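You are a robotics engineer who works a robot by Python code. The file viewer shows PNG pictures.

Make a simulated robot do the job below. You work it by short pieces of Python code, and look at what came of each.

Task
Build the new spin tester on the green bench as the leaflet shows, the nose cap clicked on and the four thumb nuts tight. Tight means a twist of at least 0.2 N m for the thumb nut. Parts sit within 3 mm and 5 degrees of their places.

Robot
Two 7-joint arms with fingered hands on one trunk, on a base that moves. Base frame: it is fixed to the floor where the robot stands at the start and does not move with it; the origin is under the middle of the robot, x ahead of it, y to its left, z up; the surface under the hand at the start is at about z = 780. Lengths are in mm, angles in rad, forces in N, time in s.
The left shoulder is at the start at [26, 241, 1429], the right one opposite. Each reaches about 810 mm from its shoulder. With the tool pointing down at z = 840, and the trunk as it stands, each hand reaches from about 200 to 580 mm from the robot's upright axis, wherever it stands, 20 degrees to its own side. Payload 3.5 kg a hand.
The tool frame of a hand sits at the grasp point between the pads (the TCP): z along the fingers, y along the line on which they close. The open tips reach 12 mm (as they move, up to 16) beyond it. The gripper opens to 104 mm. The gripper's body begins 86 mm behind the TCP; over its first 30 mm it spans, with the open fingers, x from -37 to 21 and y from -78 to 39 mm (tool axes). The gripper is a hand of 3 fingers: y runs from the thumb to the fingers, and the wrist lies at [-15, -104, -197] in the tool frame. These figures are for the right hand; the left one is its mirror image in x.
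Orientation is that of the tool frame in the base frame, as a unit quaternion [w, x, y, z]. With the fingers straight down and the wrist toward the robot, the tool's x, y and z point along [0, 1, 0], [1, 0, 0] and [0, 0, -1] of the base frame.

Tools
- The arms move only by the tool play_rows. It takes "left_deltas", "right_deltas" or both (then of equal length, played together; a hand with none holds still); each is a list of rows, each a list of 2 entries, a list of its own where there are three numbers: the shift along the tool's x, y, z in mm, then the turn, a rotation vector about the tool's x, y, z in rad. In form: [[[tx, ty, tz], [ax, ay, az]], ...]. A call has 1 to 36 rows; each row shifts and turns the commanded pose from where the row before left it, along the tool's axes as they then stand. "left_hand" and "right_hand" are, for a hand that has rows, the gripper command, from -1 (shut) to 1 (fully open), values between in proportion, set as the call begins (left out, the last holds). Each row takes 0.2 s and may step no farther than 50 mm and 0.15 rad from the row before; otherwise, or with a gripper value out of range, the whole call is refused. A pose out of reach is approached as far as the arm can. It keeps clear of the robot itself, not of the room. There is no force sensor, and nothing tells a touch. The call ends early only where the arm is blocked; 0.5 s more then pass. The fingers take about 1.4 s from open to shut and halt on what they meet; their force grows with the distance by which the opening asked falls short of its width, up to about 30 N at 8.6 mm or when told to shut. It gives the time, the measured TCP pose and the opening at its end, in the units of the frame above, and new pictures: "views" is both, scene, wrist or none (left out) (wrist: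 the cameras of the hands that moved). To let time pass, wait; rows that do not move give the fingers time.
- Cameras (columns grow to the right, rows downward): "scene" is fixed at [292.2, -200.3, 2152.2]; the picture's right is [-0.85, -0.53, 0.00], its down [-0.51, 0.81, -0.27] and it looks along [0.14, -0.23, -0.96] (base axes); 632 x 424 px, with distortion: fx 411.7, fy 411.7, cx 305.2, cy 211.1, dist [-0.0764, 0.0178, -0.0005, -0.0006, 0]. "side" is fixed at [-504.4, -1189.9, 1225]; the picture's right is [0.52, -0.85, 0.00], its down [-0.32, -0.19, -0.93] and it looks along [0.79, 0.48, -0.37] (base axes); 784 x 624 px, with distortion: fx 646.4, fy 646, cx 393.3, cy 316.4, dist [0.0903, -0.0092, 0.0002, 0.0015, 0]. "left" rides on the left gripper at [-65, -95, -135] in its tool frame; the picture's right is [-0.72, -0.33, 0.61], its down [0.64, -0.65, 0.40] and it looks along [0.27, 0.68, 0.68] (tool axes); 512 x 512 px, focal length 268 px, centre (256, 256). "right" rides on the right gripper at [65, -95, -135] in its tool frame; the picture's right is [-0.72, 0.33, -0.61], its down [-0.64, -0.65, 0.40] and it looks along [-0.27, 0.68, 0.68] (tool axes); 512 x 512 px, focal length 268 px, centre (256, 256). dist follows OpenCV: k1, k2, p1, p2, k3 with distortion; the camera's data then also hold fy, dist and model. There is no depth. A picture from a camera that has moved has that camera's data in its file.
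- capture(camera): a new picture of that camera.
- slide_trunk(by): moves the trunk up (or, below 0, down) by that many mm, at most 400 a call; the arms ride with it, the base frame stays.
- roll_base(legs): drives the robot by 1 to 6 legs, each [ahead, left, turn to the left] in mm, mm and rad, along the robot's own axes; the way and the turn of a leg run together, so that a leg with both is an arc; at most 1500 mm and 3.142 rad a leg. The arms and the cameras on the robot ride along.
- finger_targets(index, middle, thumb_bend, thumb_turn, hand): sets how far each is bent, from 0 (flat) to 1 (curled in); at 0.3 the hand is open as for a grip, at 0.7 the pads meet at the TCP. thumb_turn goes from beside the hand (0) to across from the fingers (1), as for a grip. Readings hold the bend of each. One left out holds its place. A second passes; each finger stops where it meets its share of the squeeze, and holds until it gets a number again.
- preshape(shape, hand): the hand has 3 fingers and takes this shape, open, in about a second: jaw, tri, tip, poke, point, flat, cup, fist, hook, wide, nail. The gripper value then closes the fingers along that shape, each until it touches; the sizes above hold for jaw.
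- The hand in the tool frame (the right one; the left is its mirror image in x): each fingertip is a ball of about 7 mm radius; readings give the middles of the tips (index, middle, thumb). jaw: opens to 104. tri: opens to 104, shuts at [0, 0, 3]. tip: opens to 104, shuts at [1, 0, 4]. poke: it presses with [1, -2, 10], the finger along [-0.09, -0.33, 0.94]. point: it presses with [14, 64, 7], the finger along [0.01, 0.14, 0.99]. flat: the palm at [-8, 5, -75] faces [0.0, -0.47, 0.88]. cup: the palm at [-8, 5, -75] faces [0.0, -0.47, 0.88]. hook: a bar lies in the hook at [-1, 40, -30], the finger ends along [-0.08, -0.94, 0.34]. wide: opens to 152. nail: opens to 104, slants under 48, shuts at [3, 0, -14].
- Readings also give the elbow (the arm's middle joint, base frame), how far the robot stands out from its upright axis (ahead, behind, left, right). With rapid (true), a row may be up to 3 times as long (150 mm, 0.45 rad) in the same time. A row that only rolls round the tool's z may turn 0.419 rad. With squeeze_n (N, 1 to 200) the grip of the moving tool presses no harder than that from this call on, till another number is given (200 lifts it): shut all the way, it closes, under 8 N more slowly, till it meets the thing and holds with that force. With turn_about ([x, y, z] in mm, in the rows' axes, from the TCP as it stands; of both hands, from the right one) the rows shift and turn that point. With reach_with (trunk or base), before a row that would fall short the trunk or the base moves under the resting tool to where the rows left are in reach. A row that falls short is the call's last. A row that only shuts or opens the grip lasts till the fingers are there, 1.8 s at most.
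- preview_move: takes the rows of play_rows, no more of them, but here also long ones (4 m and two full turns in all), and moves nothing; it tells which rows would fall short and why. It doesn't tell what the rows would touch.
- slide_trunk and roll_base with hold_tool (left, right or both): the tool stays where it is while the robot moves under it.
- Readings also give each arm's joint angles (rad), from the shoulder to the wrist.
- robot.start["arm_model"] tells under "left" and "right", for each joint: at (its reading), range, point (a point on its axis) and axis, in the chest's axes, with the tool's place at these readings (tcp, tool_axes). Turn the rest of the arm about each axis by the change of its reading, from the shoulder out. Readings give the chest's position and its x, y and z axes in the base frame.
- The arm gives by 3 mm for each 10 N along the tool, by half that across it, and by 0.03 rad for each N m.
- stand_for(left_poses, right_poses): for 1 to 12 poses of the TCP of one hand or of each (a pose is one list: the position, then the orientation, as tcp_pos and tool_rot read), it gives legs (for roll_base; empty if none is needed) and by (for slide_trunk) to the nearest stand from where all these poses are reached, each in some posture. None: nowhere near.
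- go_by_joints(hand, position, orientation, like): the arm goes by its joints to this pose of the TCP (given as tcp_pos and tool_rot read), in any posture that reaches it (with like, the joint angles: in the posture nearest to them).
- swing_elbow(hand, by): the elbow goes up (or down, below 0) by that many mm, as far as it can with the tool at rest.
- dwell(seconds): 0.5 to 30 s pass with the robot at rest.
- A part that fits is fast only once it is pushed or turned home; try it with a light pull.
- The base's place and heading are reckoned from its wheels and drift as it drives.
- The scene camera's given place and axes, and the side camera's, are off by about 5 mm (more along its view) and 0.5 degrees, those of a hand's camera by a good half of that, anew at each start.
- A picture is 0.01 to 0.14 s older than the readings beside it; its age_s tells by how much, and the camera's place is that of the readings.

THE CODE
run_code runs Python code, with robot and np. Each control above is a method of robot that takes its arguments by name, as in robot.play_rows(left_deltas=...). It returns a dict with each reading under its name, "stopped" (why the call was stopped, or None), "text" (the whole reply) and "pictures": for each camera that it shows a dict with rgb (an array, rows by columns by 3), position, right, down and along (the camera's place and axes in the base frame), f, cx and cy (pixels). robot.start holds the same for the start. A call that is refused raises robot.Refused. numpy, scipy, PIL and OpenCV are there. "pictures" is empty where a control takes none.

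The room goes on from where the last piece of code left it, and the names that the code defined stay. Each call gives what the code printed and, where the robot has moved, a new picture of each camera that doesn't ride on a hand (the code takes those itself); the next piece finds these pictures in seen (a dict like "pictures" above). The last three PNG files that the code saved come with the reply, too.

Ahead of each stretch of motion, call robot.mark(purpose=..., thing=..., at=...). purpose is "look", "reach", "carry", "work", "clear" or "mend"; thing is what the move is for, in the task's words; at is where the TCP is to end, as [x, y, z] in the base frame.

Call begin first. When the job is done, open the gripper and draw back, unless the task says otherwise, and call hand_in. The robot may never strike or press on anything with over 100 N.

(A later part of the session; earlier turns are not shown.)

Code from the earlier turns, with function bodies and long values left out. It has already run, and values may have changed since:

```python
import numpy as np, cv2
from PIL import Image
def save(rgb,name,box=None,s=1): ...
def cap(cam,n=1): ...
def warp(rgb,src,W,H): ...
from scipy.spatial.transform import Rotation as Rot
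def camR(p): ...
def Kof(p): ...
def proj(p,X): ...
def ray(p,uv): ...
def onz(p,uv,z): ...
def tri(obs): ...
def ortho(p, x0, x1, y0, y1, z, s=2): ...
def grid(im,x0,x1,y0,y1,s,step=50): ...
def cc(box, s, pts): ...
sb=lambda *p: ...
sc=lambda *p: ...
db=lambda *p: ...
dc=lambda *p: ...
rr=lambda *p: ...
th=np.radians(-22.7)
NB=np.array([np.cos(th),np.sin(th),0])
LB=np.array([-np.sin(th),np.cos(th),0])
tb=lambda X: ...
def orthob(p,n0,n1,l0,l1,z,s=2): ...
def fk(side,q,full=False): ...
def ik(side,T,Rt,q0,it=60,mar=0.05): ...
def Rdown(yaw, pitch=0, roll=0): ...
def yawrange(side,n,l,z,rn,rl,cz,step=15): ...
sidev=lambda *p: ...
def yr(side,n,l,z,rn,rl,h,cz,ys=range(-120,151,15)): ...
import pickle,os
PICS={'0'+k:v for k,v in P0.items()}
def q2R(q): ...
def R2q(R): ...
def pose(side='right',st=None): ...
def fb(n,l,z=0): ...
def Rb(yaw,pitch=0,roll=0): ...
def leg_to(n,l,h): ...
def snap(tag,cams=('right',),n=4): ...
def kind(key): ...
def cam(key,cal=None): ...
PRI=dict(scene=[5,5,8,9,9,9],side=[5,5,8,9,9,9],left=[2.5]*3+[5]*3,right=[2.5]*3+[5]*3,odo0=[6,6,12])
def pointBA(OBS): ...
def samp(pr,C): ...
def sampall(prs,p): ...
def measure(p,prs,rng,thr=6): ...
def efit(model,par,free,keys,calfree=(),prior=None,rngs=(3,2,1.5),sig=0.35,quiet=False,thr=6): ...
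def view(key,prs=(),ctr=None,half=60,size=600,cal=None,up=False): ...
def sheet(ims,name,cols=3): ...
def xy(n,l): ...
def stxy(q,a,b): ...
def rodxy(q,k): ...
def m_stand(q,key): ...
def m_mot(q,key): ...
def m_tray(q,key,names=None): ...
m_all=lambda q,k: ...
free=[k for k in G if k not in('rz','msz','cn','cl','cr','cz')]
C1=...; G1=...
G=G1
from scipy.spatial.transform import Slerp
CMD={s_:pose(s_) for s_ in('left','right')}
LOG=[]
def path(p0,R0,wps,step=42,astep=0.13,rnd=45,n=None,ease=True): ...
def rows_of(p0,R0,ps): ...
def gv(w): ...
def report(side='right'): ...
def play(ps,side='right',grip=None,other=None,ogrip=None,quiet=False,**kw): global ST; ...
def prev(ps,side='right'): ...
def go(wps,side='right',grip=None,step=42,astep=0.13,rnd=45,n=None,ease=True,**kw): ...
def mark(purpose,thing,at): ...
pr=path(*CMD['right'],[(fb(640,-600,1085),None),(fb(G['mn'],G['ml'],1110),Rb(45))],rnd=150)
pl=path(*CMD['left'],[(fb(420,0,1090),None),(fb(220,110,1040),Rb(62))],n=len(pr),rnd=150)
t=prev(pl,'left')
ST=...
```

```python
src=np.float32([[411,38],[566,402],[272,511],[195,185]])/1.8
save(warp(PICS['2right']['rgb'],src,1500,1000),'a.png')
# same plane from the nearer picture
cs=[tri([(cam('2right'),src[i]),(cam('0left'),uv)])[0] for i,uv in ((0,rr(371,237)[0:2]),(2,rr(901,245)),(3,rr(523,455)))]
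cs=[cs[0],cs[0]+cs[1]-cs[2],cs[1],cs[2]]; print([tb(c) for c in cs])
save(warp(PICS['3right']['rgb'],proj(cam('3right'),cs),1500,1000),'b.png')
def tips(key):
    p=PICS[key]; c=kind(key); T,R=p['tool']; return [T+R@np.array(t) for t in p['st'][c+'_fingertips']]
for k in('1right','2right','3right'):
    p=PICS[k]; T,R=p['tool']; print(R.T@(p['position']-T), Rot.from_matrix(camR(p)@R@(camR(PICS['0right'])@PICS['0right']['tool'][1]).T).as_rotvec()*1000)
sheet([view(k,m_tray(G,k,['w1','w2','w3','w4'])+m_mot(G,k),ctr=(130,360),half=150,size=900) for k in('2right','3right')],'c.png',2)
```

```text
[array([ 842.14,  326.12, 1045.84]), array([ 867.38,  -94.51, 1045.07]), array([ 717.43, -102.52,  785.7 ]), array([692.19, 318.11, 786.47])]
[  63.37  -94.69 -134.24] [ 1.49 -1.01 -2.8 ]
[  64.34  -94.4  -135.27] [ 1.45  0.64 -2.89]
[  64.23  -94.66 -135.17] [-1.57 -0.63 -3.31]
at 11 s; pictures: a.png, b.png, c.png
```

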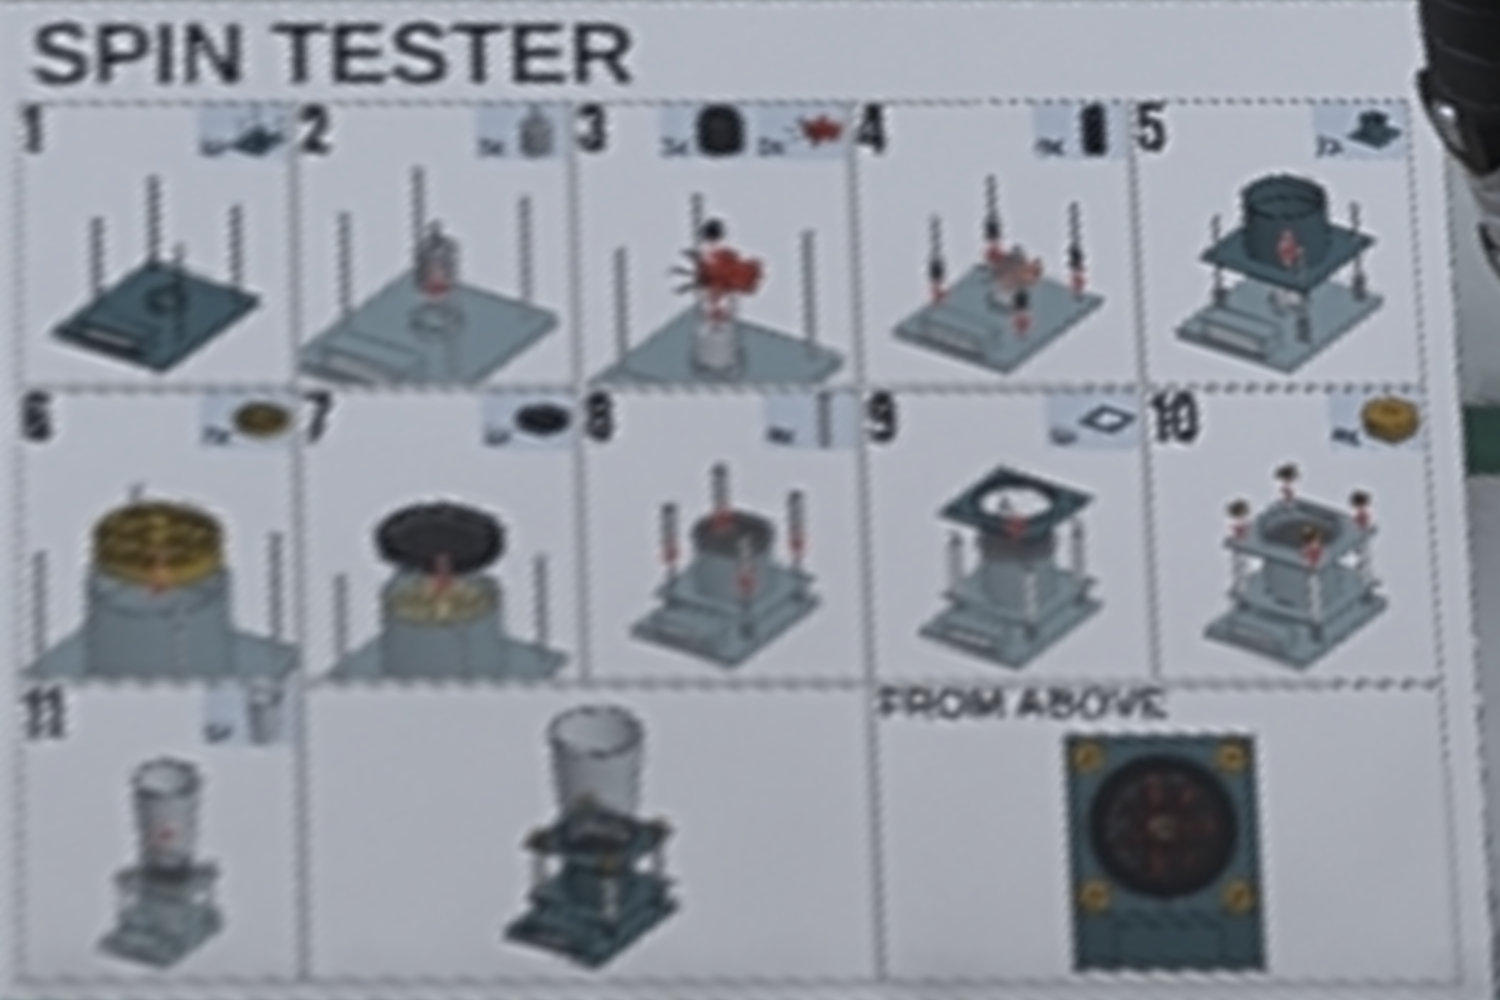

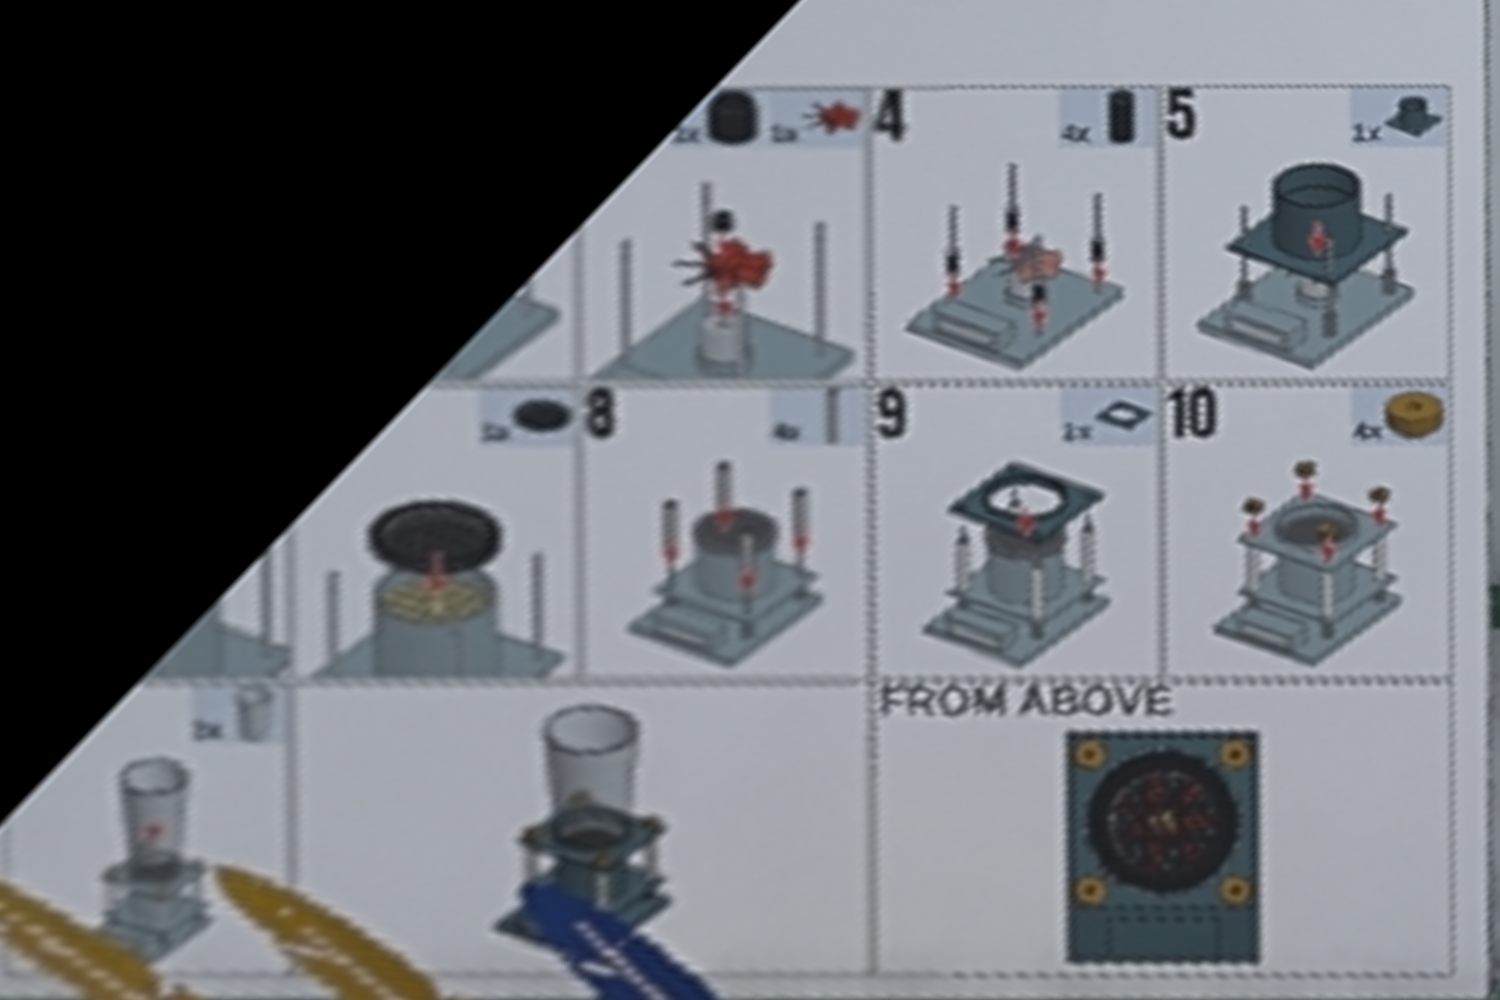

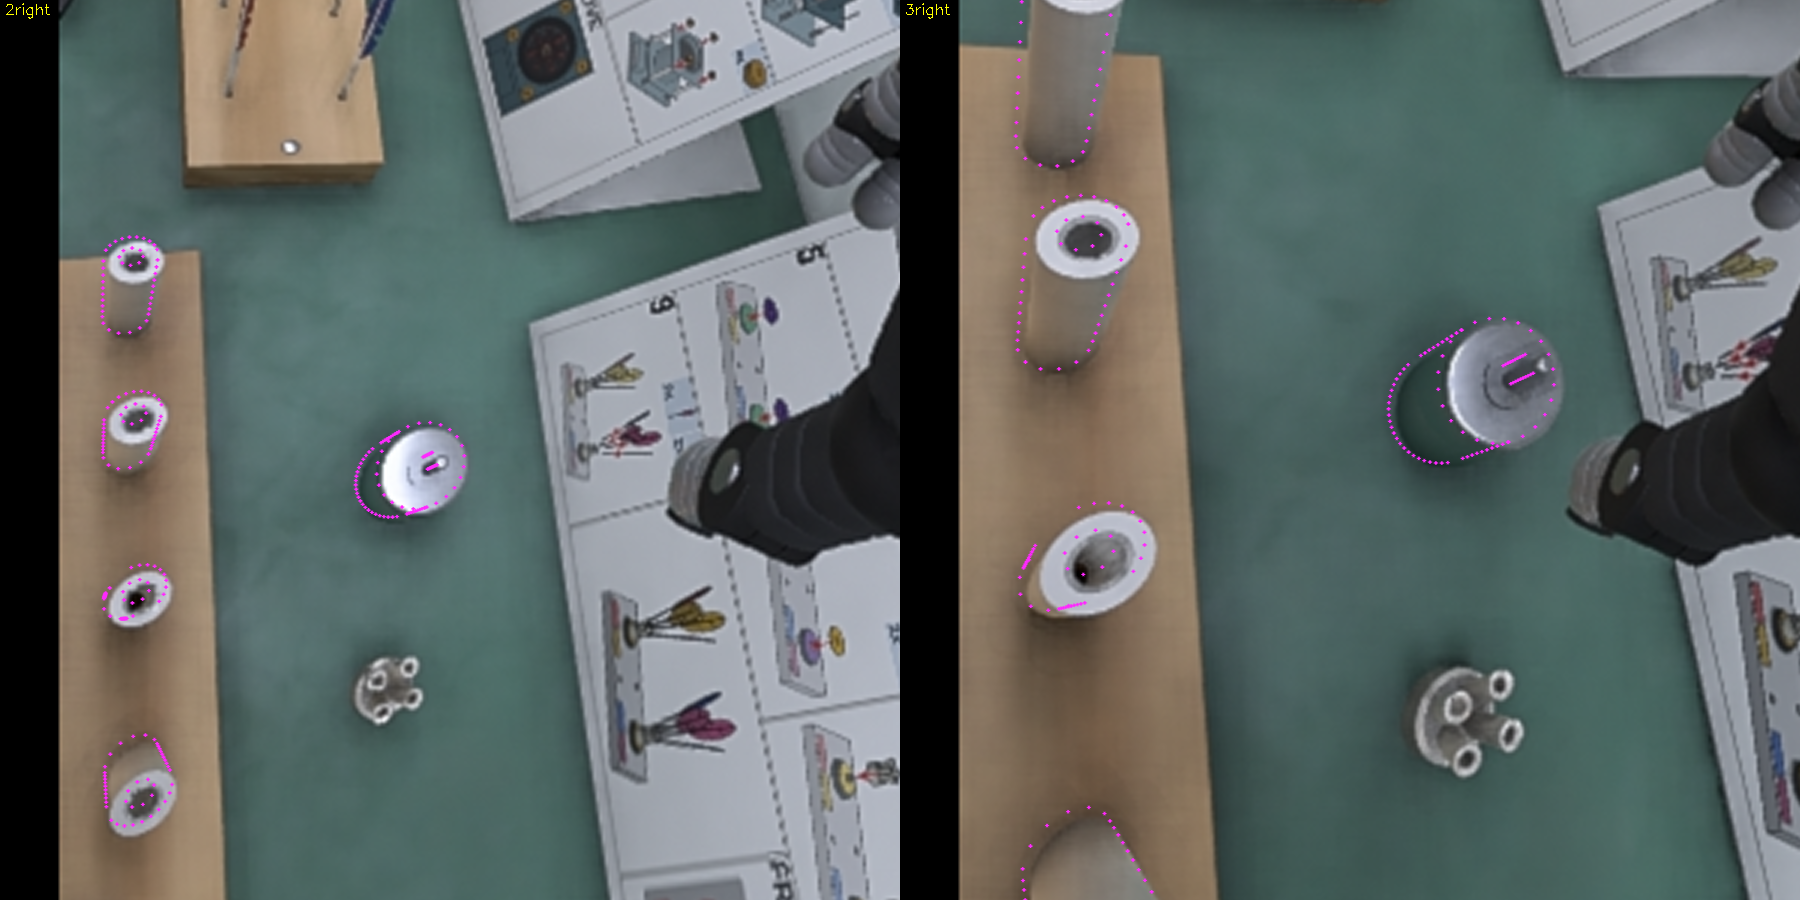

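```python
_samp0=samp
def samp(pr,C):
    if pr[0]=='b':   # ball outline: centre, r, direction of the visible cap, half angle
        _,X,r,d,ha=pr; w=C-X; D_=np.linalg.norm(w); w/=D_; u=d-w*(d@w); u/=np.linalg.norm(u); v=np.cross(w,u)
        a=np.radians(np.linspace(-ha,ha,14))[:,None]; c=r/D_; s=np.sqrt(1-c*c)
        return X+r*(c*w+s*(np.cos(a)*u+np.sin(a)*v)),-np.sin(a)*u+np.cos(a)*v
    if pr[0]=='o':   # tilted circle: centre, axis, r, (lo,hi), n
        _,X,ax,r,(lo,hi),n=pr; w=C-X; u=w-ax*(w@ax); u/=np.linalg.norm(u); v=np.cross(ax,u)
        a=np.radians(np.linspace(lo,hi,n))[:,None]
        return X+r*(np.cos(a)*u+np.sin(a)*v),-np.sin(a)*u+np.cos(a)*v
    return _samp0(pr,C)
WN=['w1','w2','w3','w4']
def m_all(q,k):
    if k in('2right','3right'): return m_mot(q,k)+m_tray(q,k,WN)
    return (m_stand(q,k) if k in('0scene','0side','1right') else [])+((m_mot(q,k)+m_tray(q,k)) if k in('0scene','0side','0right','1left') else [])
PRI_E=[0.8]*3+[1.5]*3
for k in('0right','1right','1left','2right','3right'): PRI['e_'+k]=PRI_E
# first pull the new pictures in
PRI['e_2right']=PRI['e_3right']=[3]*3+[4]*3
for k in('2right','3right'):
    _,CAL=efit(m_all,G,[],[k],calfree=['e_'+k],rngs=(6,4,2,1.5)); print(CAL['e_'+k])
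    PRI['e_'+k]=PRI_E
free=[k for k in G if k not in('rz','msz','cn','cl','cr','cz','sf','ro','ri','rgz')]
HK=['0right','1right','1left','2right','3right']
G1,C1=efit(m_all,G,free,['0scene','0side']+HK,calfree=['scene','side','left','right','odo0']+['e_'+k for k in HK],rngs=(2,1.5))
for k in C1: print(k,C1[k])
G,CAL=G1,C1
TOFF=np.array([64.2,-94.8,-134.9])
RCT=Rot.from_matrix([camR(PICS[k])@PICS[k]['tool'][1] for k in('0right','1right','2right','3right')]).mean().as_matrix()
def toolof(key,cal=None):
    """tool pose implied by the registered picture"""
    cal=cal or CAL; p=cam(key,cal); d=cal['right']
    Rc=Rot.from_rotvec(d[3:]/1000).as_matrix()@RCT; t=TOFF+RCT.T@d[:3]
    R=camR(p).T@Rc; return p['position']-R@t,R
def m_tips(key,cal=None):
    T,R=toolof(key,cal); return [('b',T+R@np.array(t),7,R[:,2],80) for t in PICS[key]['st']['right_fingertips']]
for k in('2right','3right'):
    T,R=toolof(k); print(tb(T),tb(PICS[k]['tool'][0]),tb(Rot.from_matrix(R@Rb(45).T).as_rotvec())*1000)
sheet([view(k,m_tips(k)[:2]) for k in('1right','3right')]+[view('1side',m_tips('1right'))]+[view(k,m_tips(k)[2:]) for k in('1right','3right')]+[view('3right',m_mot(G,'3right'))],'a.png')
```

```text
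2right 263/264 med 0.23;
[-2.44 -1.15  0.35 -3.73 -0.17  1.01]

    3right 224/264 med 0.28;
[-2.66 -0.95  1.47 -0.56  1.54  1.  ]
sn=756.24(1.95)  sl=-725.61(1.92)  syaw=5.70(0.13)  hs=59.80(0.16)  sz=795.35(0.34)  rr=2.87(0.07)  sb=79.32(0.50)  sw=79.32(0.23)  mn=642.97(1.78)  ml=-226.79(1.77)  mr=18.11(0.09)  mz=824.56(0.76)  msr=2.85(0.09)  tz=781.14(0.76)  yz=789.78(0.77)  wr=7.48(0.03)  wi=3.47(0.06)  wz=873.80(0.75)  br=7.20(0.05)  bi=3.54(0.12)  bz=819.01(0.78)  nr=12.37(0.08)  ni=3.09(0.10)  nz=803.21(0.79)  w1n=544.22(1.76)  w1l=-133.18(1.76)  w2n=543.78(1.72)  w2l=-189.33(1.72)  w3n=543.46(1.70)  w3l=-245.34(1.70)  w4n=543.16(1.68)  w4l=-301.46(1.68)  b1n=489.19(1.74)  b1l=-132.85(1.75)  b2n=488.84(1.71)  b2l=-188.99(1.71)  b3n=488.51(1.68)  b3l=-245.04(1.68)  b4n=488.18(1.67)  b4l=-301.04(1.67)  n1n=443.04(1.73)  n1l=-144.25(1.74)  n2n=448.19(1.69)  n2l=-202.40(1.70)  n3n=439.59(1.65)  n3l=-314.98(1.65)  n4n=510.23(1.68)  n4l=-348.15(1.68)
    0scene 315/316 med 0.23;    0side 597/604 med 0.15;    0right 507/536 med 0.16;    1right 157/164 med 0.14;    1left 522/536 med 0.16;    2right 263/264 med 0.18;    3right 224/264 med 0.18;
scene [ 1.65 -6.37 11.04  5.11 -4.47 -5.85]
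side [-1.56  1.09 -2.67  1.53 -8.48 -2.55]
left [0.33 0.34 2.81 1.02 2.   1.87]
right [-1.66  0.33 -0.37 -2.85 -1.63  5.58]
odo0 [-0.68 -3.45 -8.53]
e_2right [-0.03 -0.12 -0.21 -0.87 -0.28  0.07]
e_3right [-0.26  0.16  0.33  0.96  0.72 -0.19]
e_0right [ 0.1   0.01 -0.05 -0.43 -0.1  -0.5 ]
e_1right [ 0.03 -0.01 -0.1   0.08 -0.48  1.13]
e_1left [0.03 0.03 0.29 0.09 0.18 0.17]
[ 646.94 -226.56 1108.56] [ 647.02 -227.   1108.1 ] [ 4.14  0.03 -2.47]
[ 644.71 -227.98  921.41] [ 644.64 -228.31  921.6 ] [ 5.47 -0.37 -2.31]
at 11 s; pictures: a.png
```

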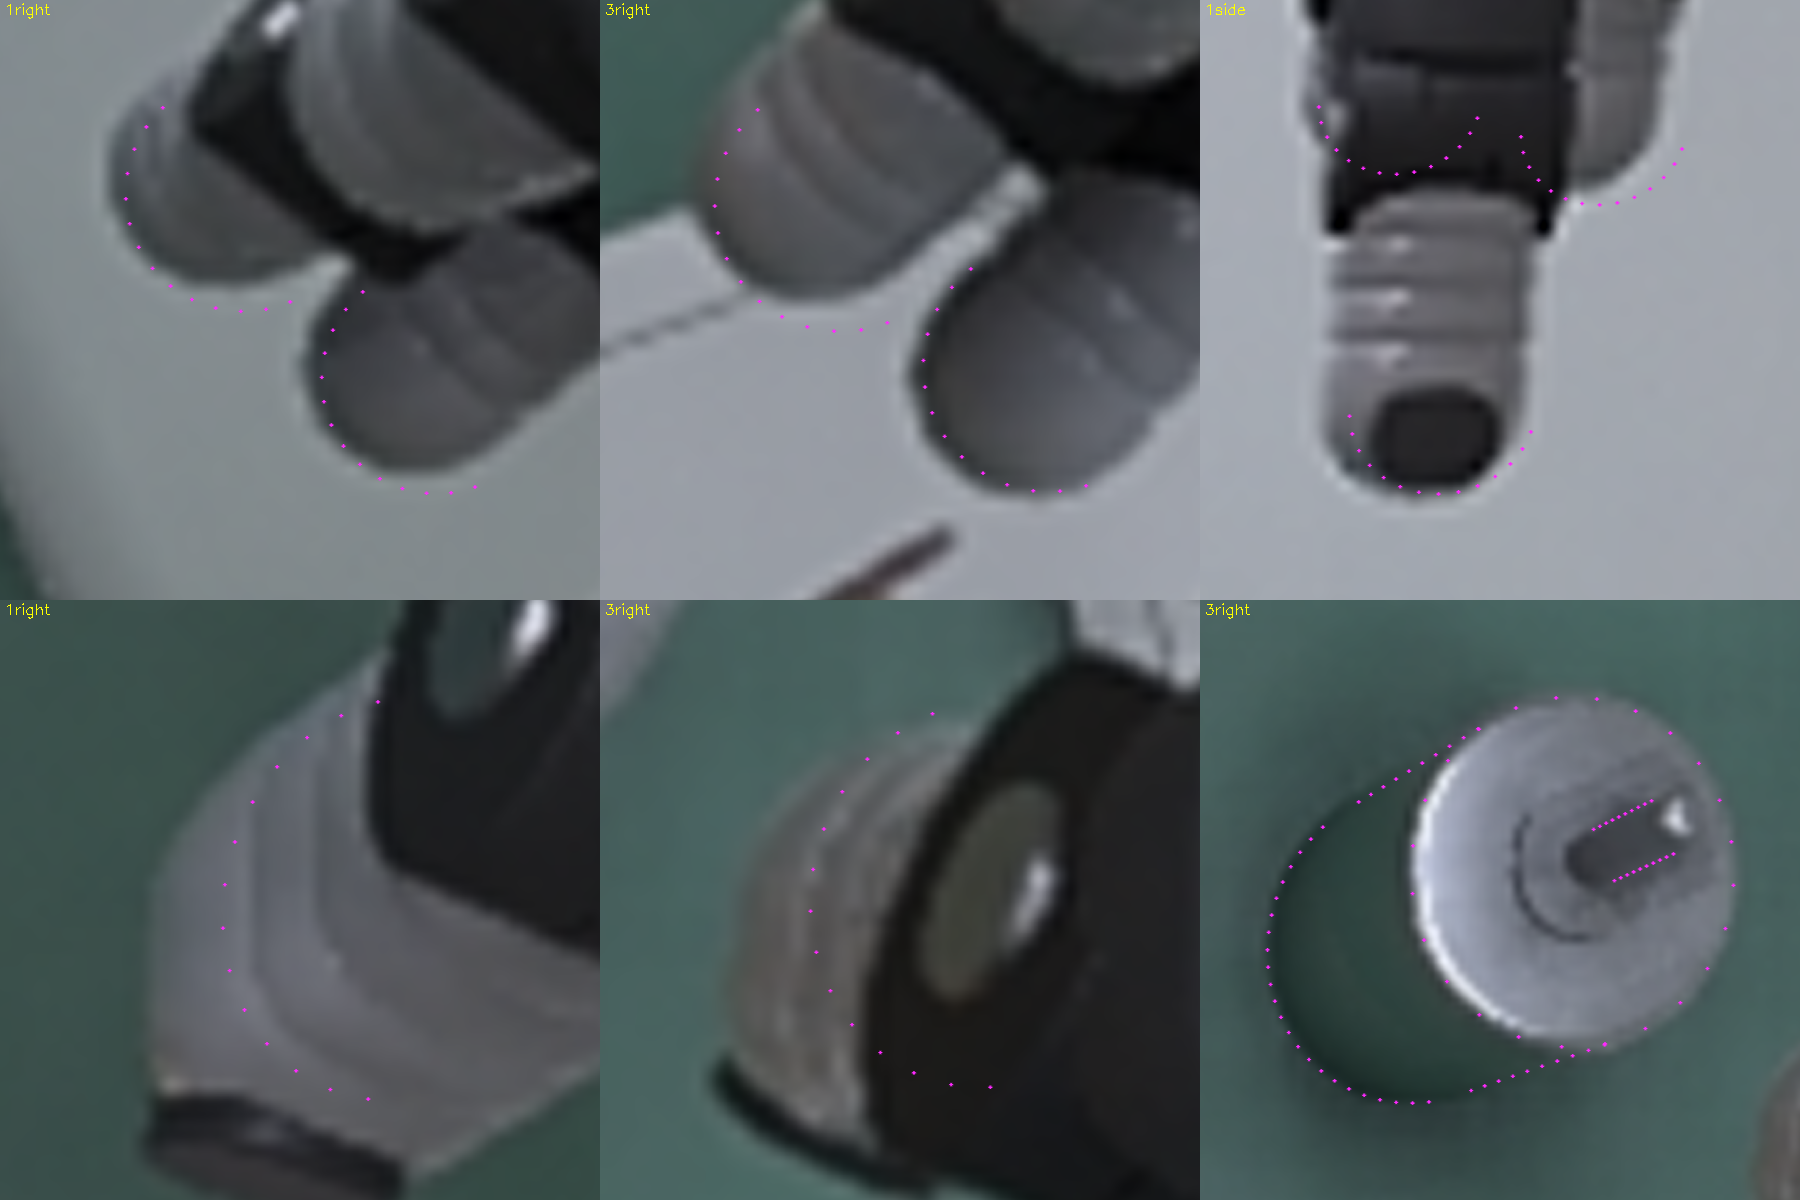

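```python
G['fr']=7.2; G['thr']=8
def m_all2(q,k,cal=None):
    return m_all(q,k)
# fingertips in the camera's own frame: a pseudo picture in tool axes
def toolpic(key,name):
    p=dict(PICS[key]); p['position']=TOFF.copy(); p['right'],p['down'],p['along']=RCT; p.pop('stand',None); PICS[name]=p
toolpic('1right','t1right'); toolpic('3right','t3right')
def m_all2(q,k):
    if k in('t1right','t3right'):
        t=np.array(PICS[k]['st']['right_fingertips'])+[[q['f0'+a] for a in 'xyz'],[q['f1'+a] for a in 'xyz'],[q['f2'+a] for a in 'xyz']]
        return [('b',t[0],q['fr'],np.array([0,0,1.]),70),('b',t[1],q['fr'],np.array([0,0,1.]),80),('b',t[2],q['thr'],np.array([.4,.3,1.]),40)]
    o=m_all(q,k)
    return o
fn=['f%d%s'%(i,a) for i in range(3) for a in 'xyz']
for k in fn: G[k]=0.
pri={k:(0,0.6) for k in fn}; pri['fr']=(7.1,0.3); pri['thr']=(7.8,0.5)
G1,C1=efit(m_all2,G,free+fn+['fr','thr'],['0scene','0side','t1right','t3right']+HK,calfree=['scene','side','left','right','odo0']+['e_'+k for k in HK],rngs=(4,2,1.5),prior=pri)
for k in('right','side','scene'): print(k,C1[k])
G,CAL=G1,C1
sheet([view(k,m_all2(G,k),size=700) for k in('t1right','t3right')],'a.png')
T,R=toolof('3right'); print(tb(T),tb(Rot.from_matrix(R@Rb(45).T).as_rotvec())*1000)
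```

```text
sn=755.86(0.98)  sl=-726.50(0.87)  syaw=5.66(0.12)  hs=59.82(0.13)  sz=795.42(0.34)  rr=2.87(0.07)  sb=79.33(0.49)  sw=79.35(0.21)  mn=642.79(0.85)  ml=-227.60(0.71)  mr=18.10(0.08)  mz=824.99(0.70)  msr=2.84(0.09)  tz=781.31(0.71)  yz=789.95(0.73)  wr=7.48(0.03)  wi=3.47(0.06)  wz=874.00(0.68)  br=7.20(0.05)  bi=3.55(0.12)  bz=819.20(0.73)  nr=12.38(0.08)  ni=3.09(0.10)  nz=803.40(0.74)  w1n=544.10(0.89)  w1l=-133.85(0.79)  w2n=543.62(0.86)  w2l=-190.03(0.73)  w3n=543.25(0.84)  w3l=-246.08(0.69)  w4n=542.90(0.84)  w4l=-302.21(0.68)  b1n=489.05(0.92)  b1l=-133.50(0.84)  b2n=488.66(0.89)  b2l=-189.65(0.78)  b3n=488.29(0.87)  b3l=-245.73(0.74)  b4n=487.93(0.87)  b4l=-301.75(0.71)  n1n=442.88(0.95)  n1l=-144.88(0.86)  n2n=447.99(0.91)  n2l=-203.05(0.79)  n3n=439.32(0.89)  n3l=-315.66(0.74)  n4n=509.95(0.88)  n4l=-348.89(0.71)  f0x=0.92(0.42)  f0y=0.26(0.49)  f0z=0.12(0.49)  f1x=-0.29(0.43)  f1y=-0.72(0.48)  f1z=0.39(0.49)  f2x=-0.61(0.48)  f2y=0.55(0.47)  f2z=-0.39(0.57)  fr=7.11(0.19)  thr=7.50(0.39)
    0scene 315/316 med 0.23;    0side 597/604 med 0.15;    t1right 41/42 med 0.22;    t3right 37/42 med 0.36;    0right 506/536 med 0.16;    1right 157/164 med 0.14;    1left 522/536 med 0.16;    2right 263/264 med 0.17;    3right 225/264 med 0.18;
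right [-1.43  0.91 -1.05 -2.29 -2.08  5.02]
side [-1.85  1.13 -3.7   1.65 -8.92 -2.97]
scene [ 1.59 -7.22 10.96  5.47 -5.06 -6.37]
[ 644.77 -227.89  921.38] [ 5.51 -0.39 -2.2 ]
at 11 s; pictures: a.png
```

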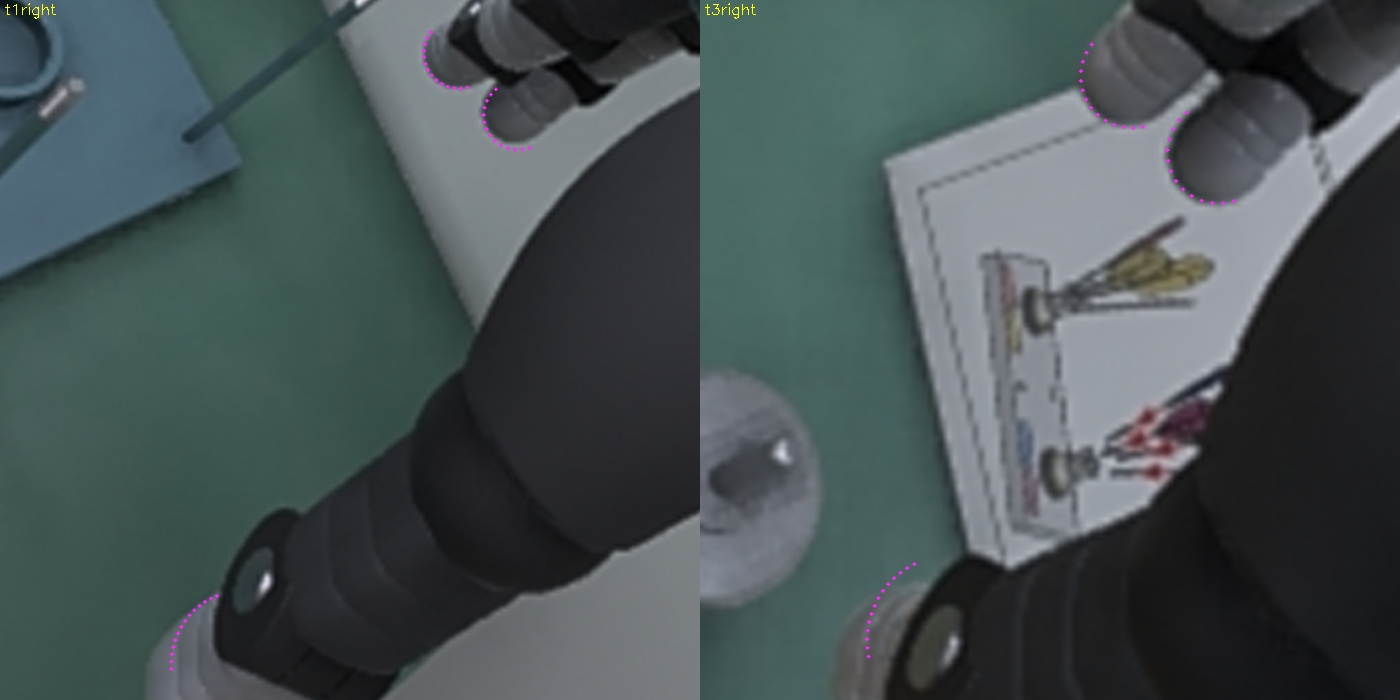

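```python
def sync(key,a=1.0,ar=0.7):
    T,R=toolof(key); p,Rc=CMD['right']
    CMD['right']=(p+a*(T-p),Rot.from_rotvec(ar*Rot.from_matrix(R@Rc.T).as_rotvec()).as_matrix()@Rc)
sync('3right',1,0.85)
def at(c,z,R,off): 
    """TCP such that the tool point off(x,y) lies over c"""
    return np.r_[c,z]-R@np.array([off[0],off[1],0.])
def hold(n=1,side='right'): return [CMD[side]]*n
R=Rb(45); c=xy(G['mn'],G['ml']); tgt=at(c,816,R,(-2.2,1.0))
mark('reach','motor',tgt)
go([(tgt+[0,0,60],R),(tgt,R)],step=35)
snap('4',('right',))
_,CAL=efit(lambda q,k:m_tray(q,k,['w1','w2'])+m_mot(q,k)[:1],G,[],['4right'],calfree=['e_4right'],rngs=(5,3,1.5)); print(CAL['e_4right'])
T,R_=toolof('4right'); print('motor in tool',R_.T@(np.r_[c,G['mz']]-T))
save(view('4right',m_tray(G,'4right',['w1','w2'])+m_mot(G,'4right'),ctr=(256,256),half=256,size=1024),'a.png')
```

```text
right t=12.5 at [ 638.58 -226.51  813.4 ] yaw 44.9 meas-cmd [-1.95  0.23 -2.6 ] rot [ 3.92 -0.77 -2.18] w=68.3 q=[0.321, 0.232, -0.559, 1.82, 0.079, -1.272, 0.403] chest z 1240.6 stopped=None

    4right 81/112 med 0.17;
[-0.33 -0.3  -0.88 -0.48 -0.28  0.23]
motor in tool [ -4.06   1.23 -11.48]
at 13 s; pictures: scene, side, a.png
```

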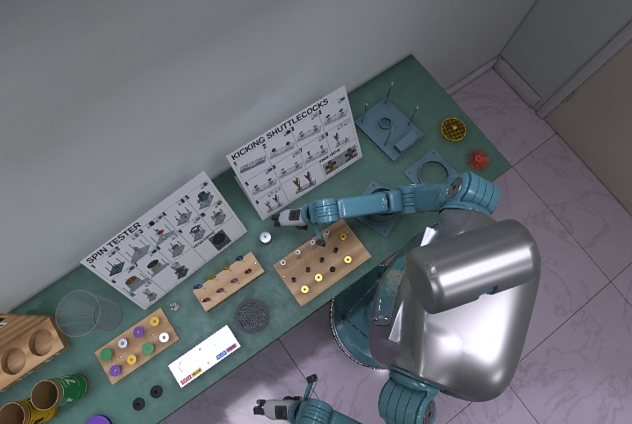

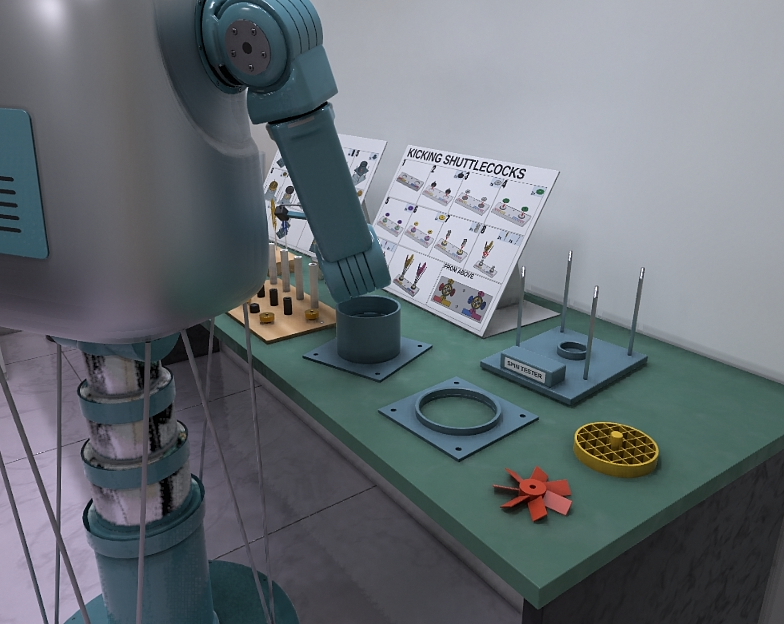

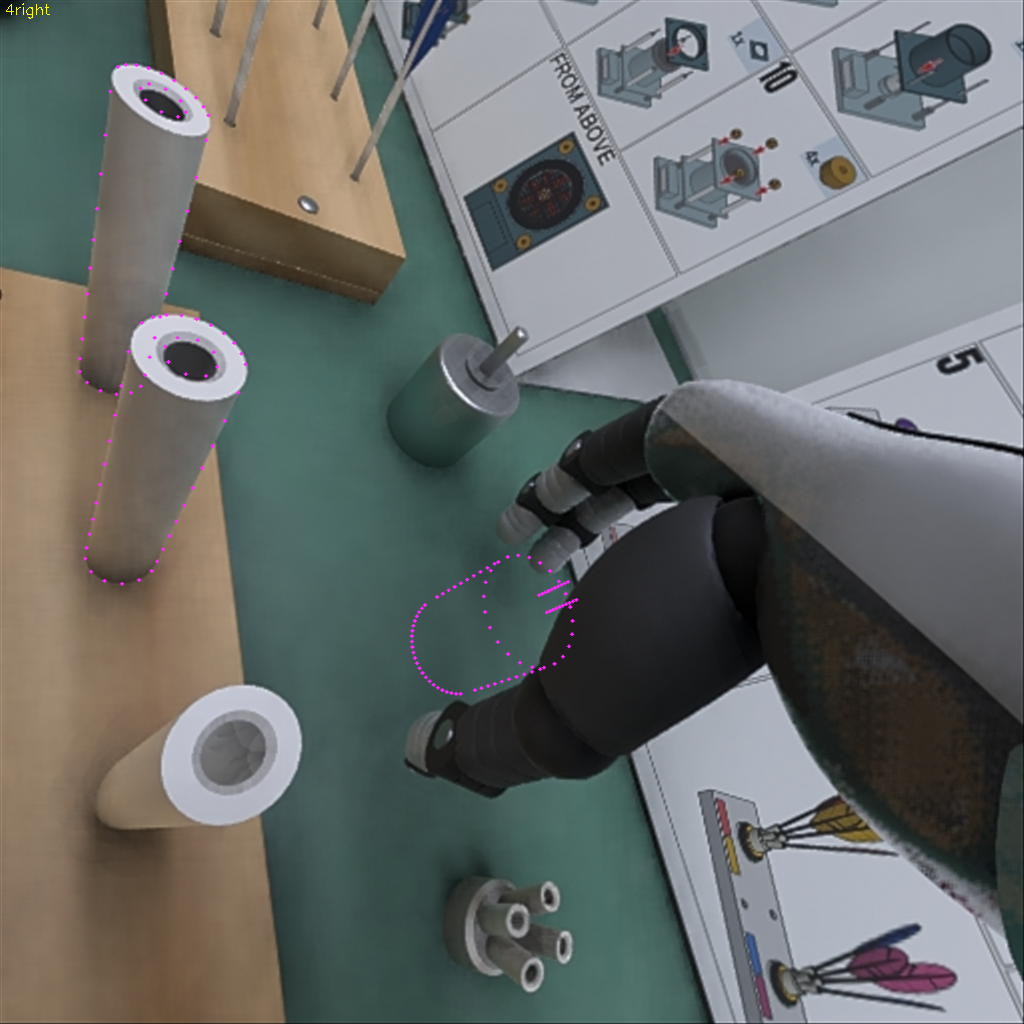

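```python
for p,_ in path(toolof('3right')[0],Rb(45),[(tgt+[0,0,60],R),(tgt,R)],35,0.13,45): print(tb(p))
snap('4',('scene','side'))
X,e=tri([(cam('4scene'),[265,237]),(cam('4right'),rr(481,378))]); print(tb(X),e)
G['mn'],G['ml']=tb(onz(cam('4right'),rr(481,378),G['mz']))[:2]
G1,C1=efit(lambda q,k:(m_tray(q,k,['w1','w2','w3']) if k=='4right' else [])+(m_mot(q,k) if k=='4right' else m_mot(q,k)[:1]),G,['mn','ml','mz'],['4right','4scene'],calfree=['e_4right'],rngs=(5,3,1.5)); print(C1['e_4right'])
G,CAL=G1,C1
d=np.abs(PICS['4scene']['rgb'].astype(int)-PICS['3scene']['rgb']).max(2)
sheet([view(k,m_mot(G,k)) for k in('4right','4scene')]+[cv2.resize(np.repeat(np.clip(d*3,0,255).astype(np.uint8)[...,None],3,2),(894,600))],'a.png')
```

```text
[ 643.41 -227.52  906.79]
[ 641.21 -226.93  877.56]
[ 640.53 -226.75  848.25]
[ 640.53 -226.75  826.26]
[ 640.53 -226.75  816.  ]
[ 654.1 -137.   823.1] [[0.0, -0.1], [-0.4, -0.2]]
mn=654.27(0.17)  ml=-136.20(0.16)  mz=824.06(0.22)
    4right 204/220 med 0.21;    4scene 24/24 med 0.14;
[-0.34 -0.38 -0.84  0.25 -0.03  0.31]
at 13 s; pictures: none, as the robot has not moved
```

```python
print(os.listdir('.'),Image.open('a.png').size)
d=np.abs(PICS['4scene']['rgb'].astype(int)-PICS['0scene']['rgb']).max(2)
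save(np.repeat(np.clip(d*3,0,255).astype(np.uint8)[...,None],3,2),'d1.png',s=2)
sheet([view(k,m_mot(G,k)) for k in('4right','4scene')],'d2.png')
```

```text
['now.json', '.link', 'r.png', '.new', 'a.png', '.mark', 'c.png', 's.png', '.shown', 'l.png', 'printed.txt', 'pics', 'b.png'] (2094, 600)
at 13 s; pictures: d1.png, d2.png
```

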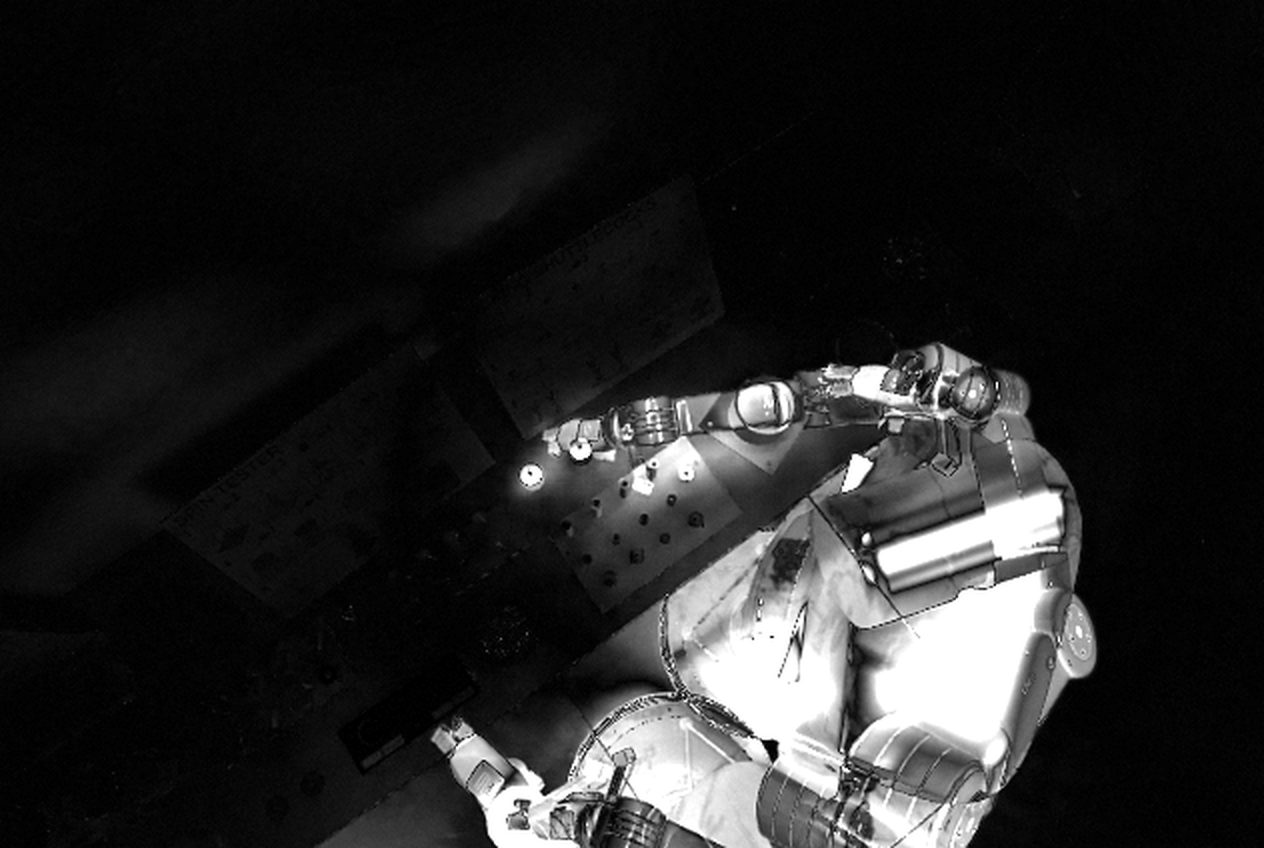

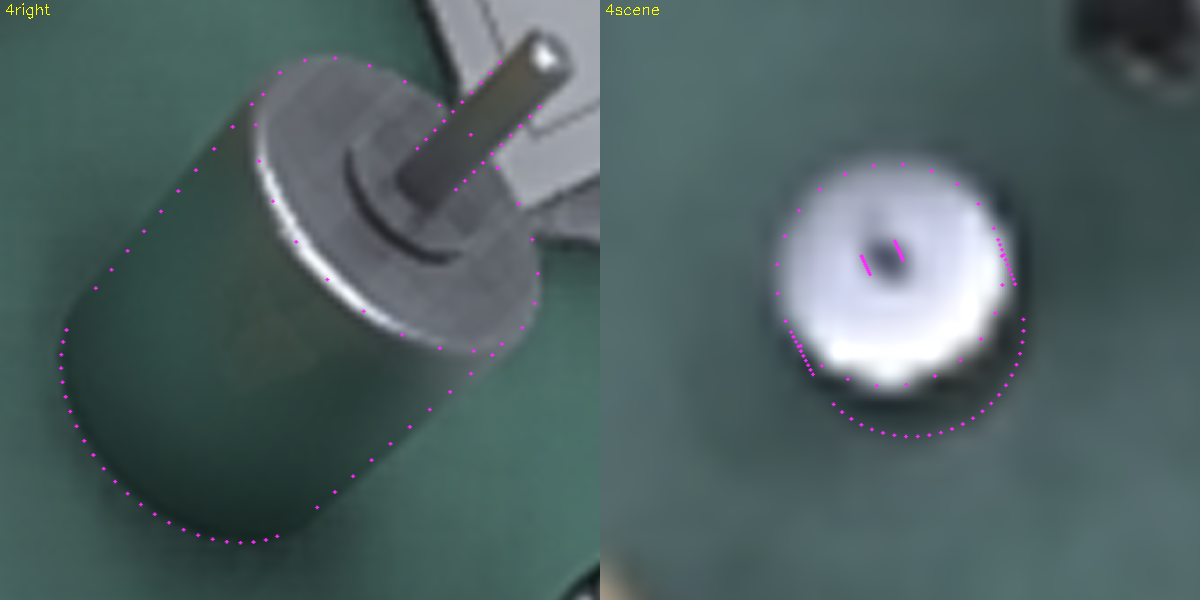

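```python
sync('4right',1,0.5)
R=Rb(45); c=xy(G['mn'],G['ml']); tgt=at(c,816,R,(-2.2,1.0))
p0=CMD['right'][0]
ps=path(*CMD['right'],[(p0+[0,0,62],R),(tgt+[0,0,62],R),(tgt,R)],step=32,rnd=30)
t=prev(ps); print(t)
if 'every row' in t:
    mark('mend','motor',tgt)
    play(ps)
    snap('5',('right',))
    _,CAL=efit(lambda q,k:m_mot(q,k)[:3],G,[],['5right'],calfree=['e_5right'],rngs=(5,3,1.5)); print(CAL['e_5right'])
    T,R_=toolof('5right'); print('motor in tool',R_.T@(np.r_[c,G['mz']]-T))
    save(view('5right',m_tray(G,'5right',['w1','w2'])+m_mot(G,'5right'),ctr=(256,256),half=256,size=1024),'a.png')
```

```text
every row is in reach
right fingertips at the last pose, as now bent (base frame): [[584.0, -357.0, 813.0], [591.0, -373.0, 813.0], [512.0, -395.0, 814.0]]
right t=14.6 at [ 650.78 -136.21  814.9 ] yaw 44.9 meas-cmd [-1.23 -0.86 -1.1 ] rot [-4.7  -3.15 -2.18] w=68.3 q=[0.632, 0.133, -0.801, 1.471, 0.113, -1.213, 0.595] chest z 1240.4 stopped=None

    5right 53/68 med 0.29;
[-0.76  0.28  0.11  0.17  0.48 -0.08]
motor in tool [-1.4   2.29 -7.96]
at 15 s; pictures: scene, side, a.png
```

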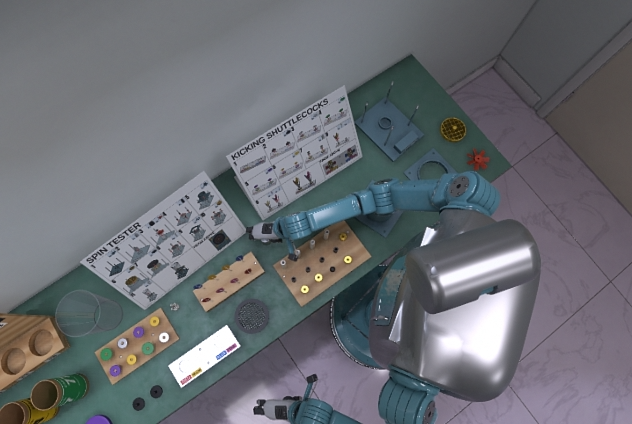

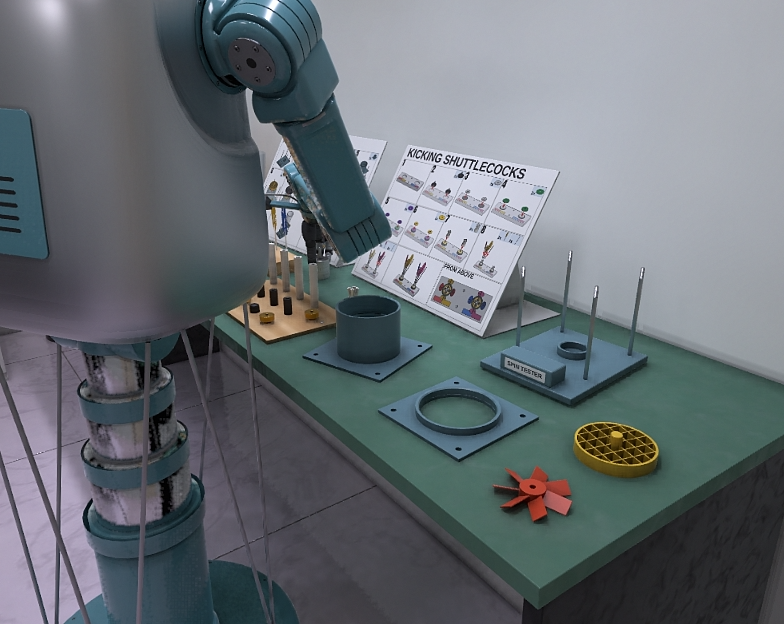

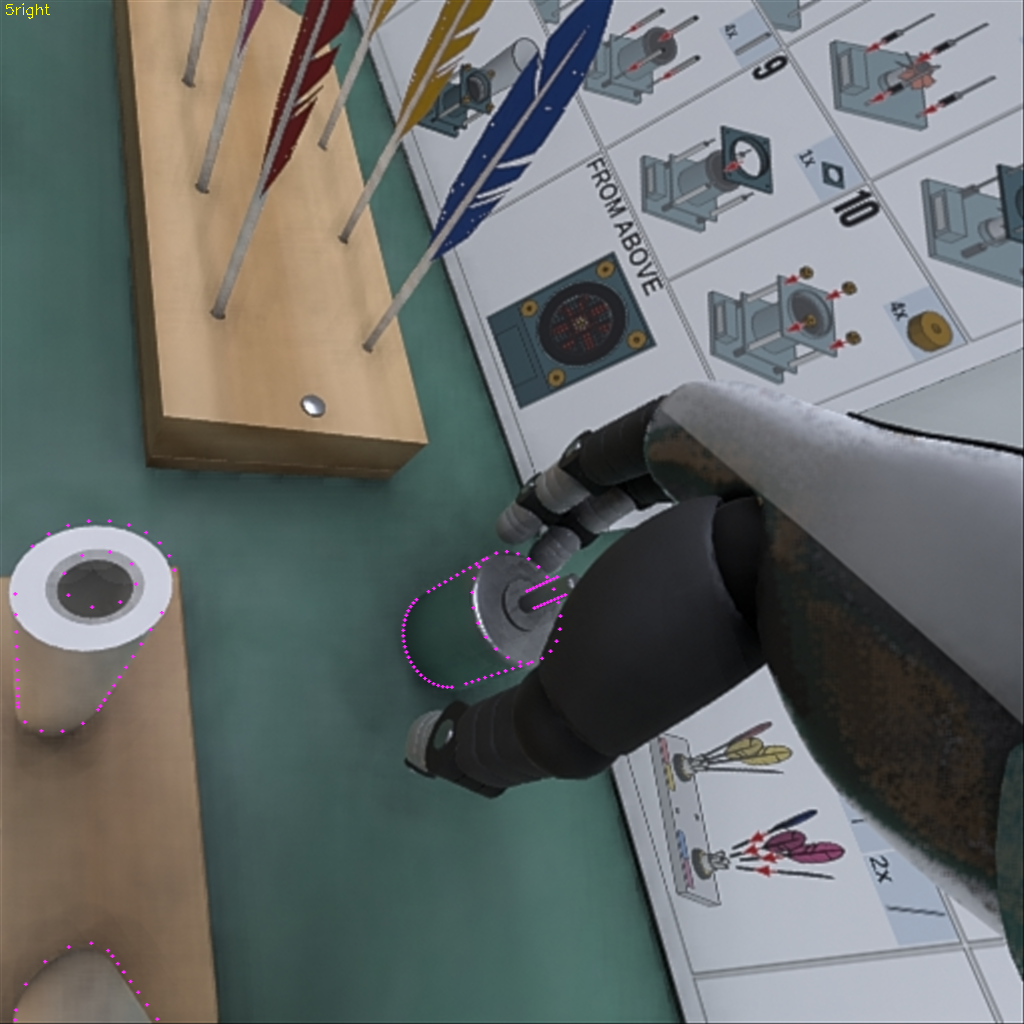

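```python
mark('reach','motor',CMD['right'][0])
play(hold(1),grip=-1,squeeze_n=18); print(ST['right_fingertips'])
snap('6',('right',))
def m_cyl(q,k,r,z0,z1,top=None):
    P=np.r_[xy(q['pn'],q['pl']),z0]; ax=q['tn']/1000*NB+q['tl']/1000*LB+[0,0,1]; ax/=np.linalg.norm(ax)
    return P,ax
G1,_=efit(lambda q,k:m_mot(q,k)[:3],G,['mn','ml'],['6right'],rngs=(5,3,1.5))
T,R_=toolof('6right'); print('motor in tool',R_.T@(np.r_[xy(G1['mn'],G1['ml']),G['mz']]-T))
save(view('6right',m_mot(G1,'6right'),ctr=(250,310),half=80,size=800),'a.png')
```

```text
right t=17.0 at [ 650.87 -136.17  814.9 ] yaw 44.9 meas-cmd [-1.14 -0.82 -1.1 ] rot [-4.7  -3.15 -2.18] w=31.3 q=[0.63, 0.133, -0.801, 1.471, 0.112, -1.213, 0.595] chest z 1240.4 stopped=None
[[6.0, 23.5, 4.2], [-11.0, 24.3, 4.6], [-0.1, -21.7, 3.2]]
mn=653.08(0.14)  ml=-138.52(0.14)
    6right 43/68 med 0.44;
motor in tool [-1.86 -0.58 -7.16]
at 17 s; pictures: scene, side, a.png
```

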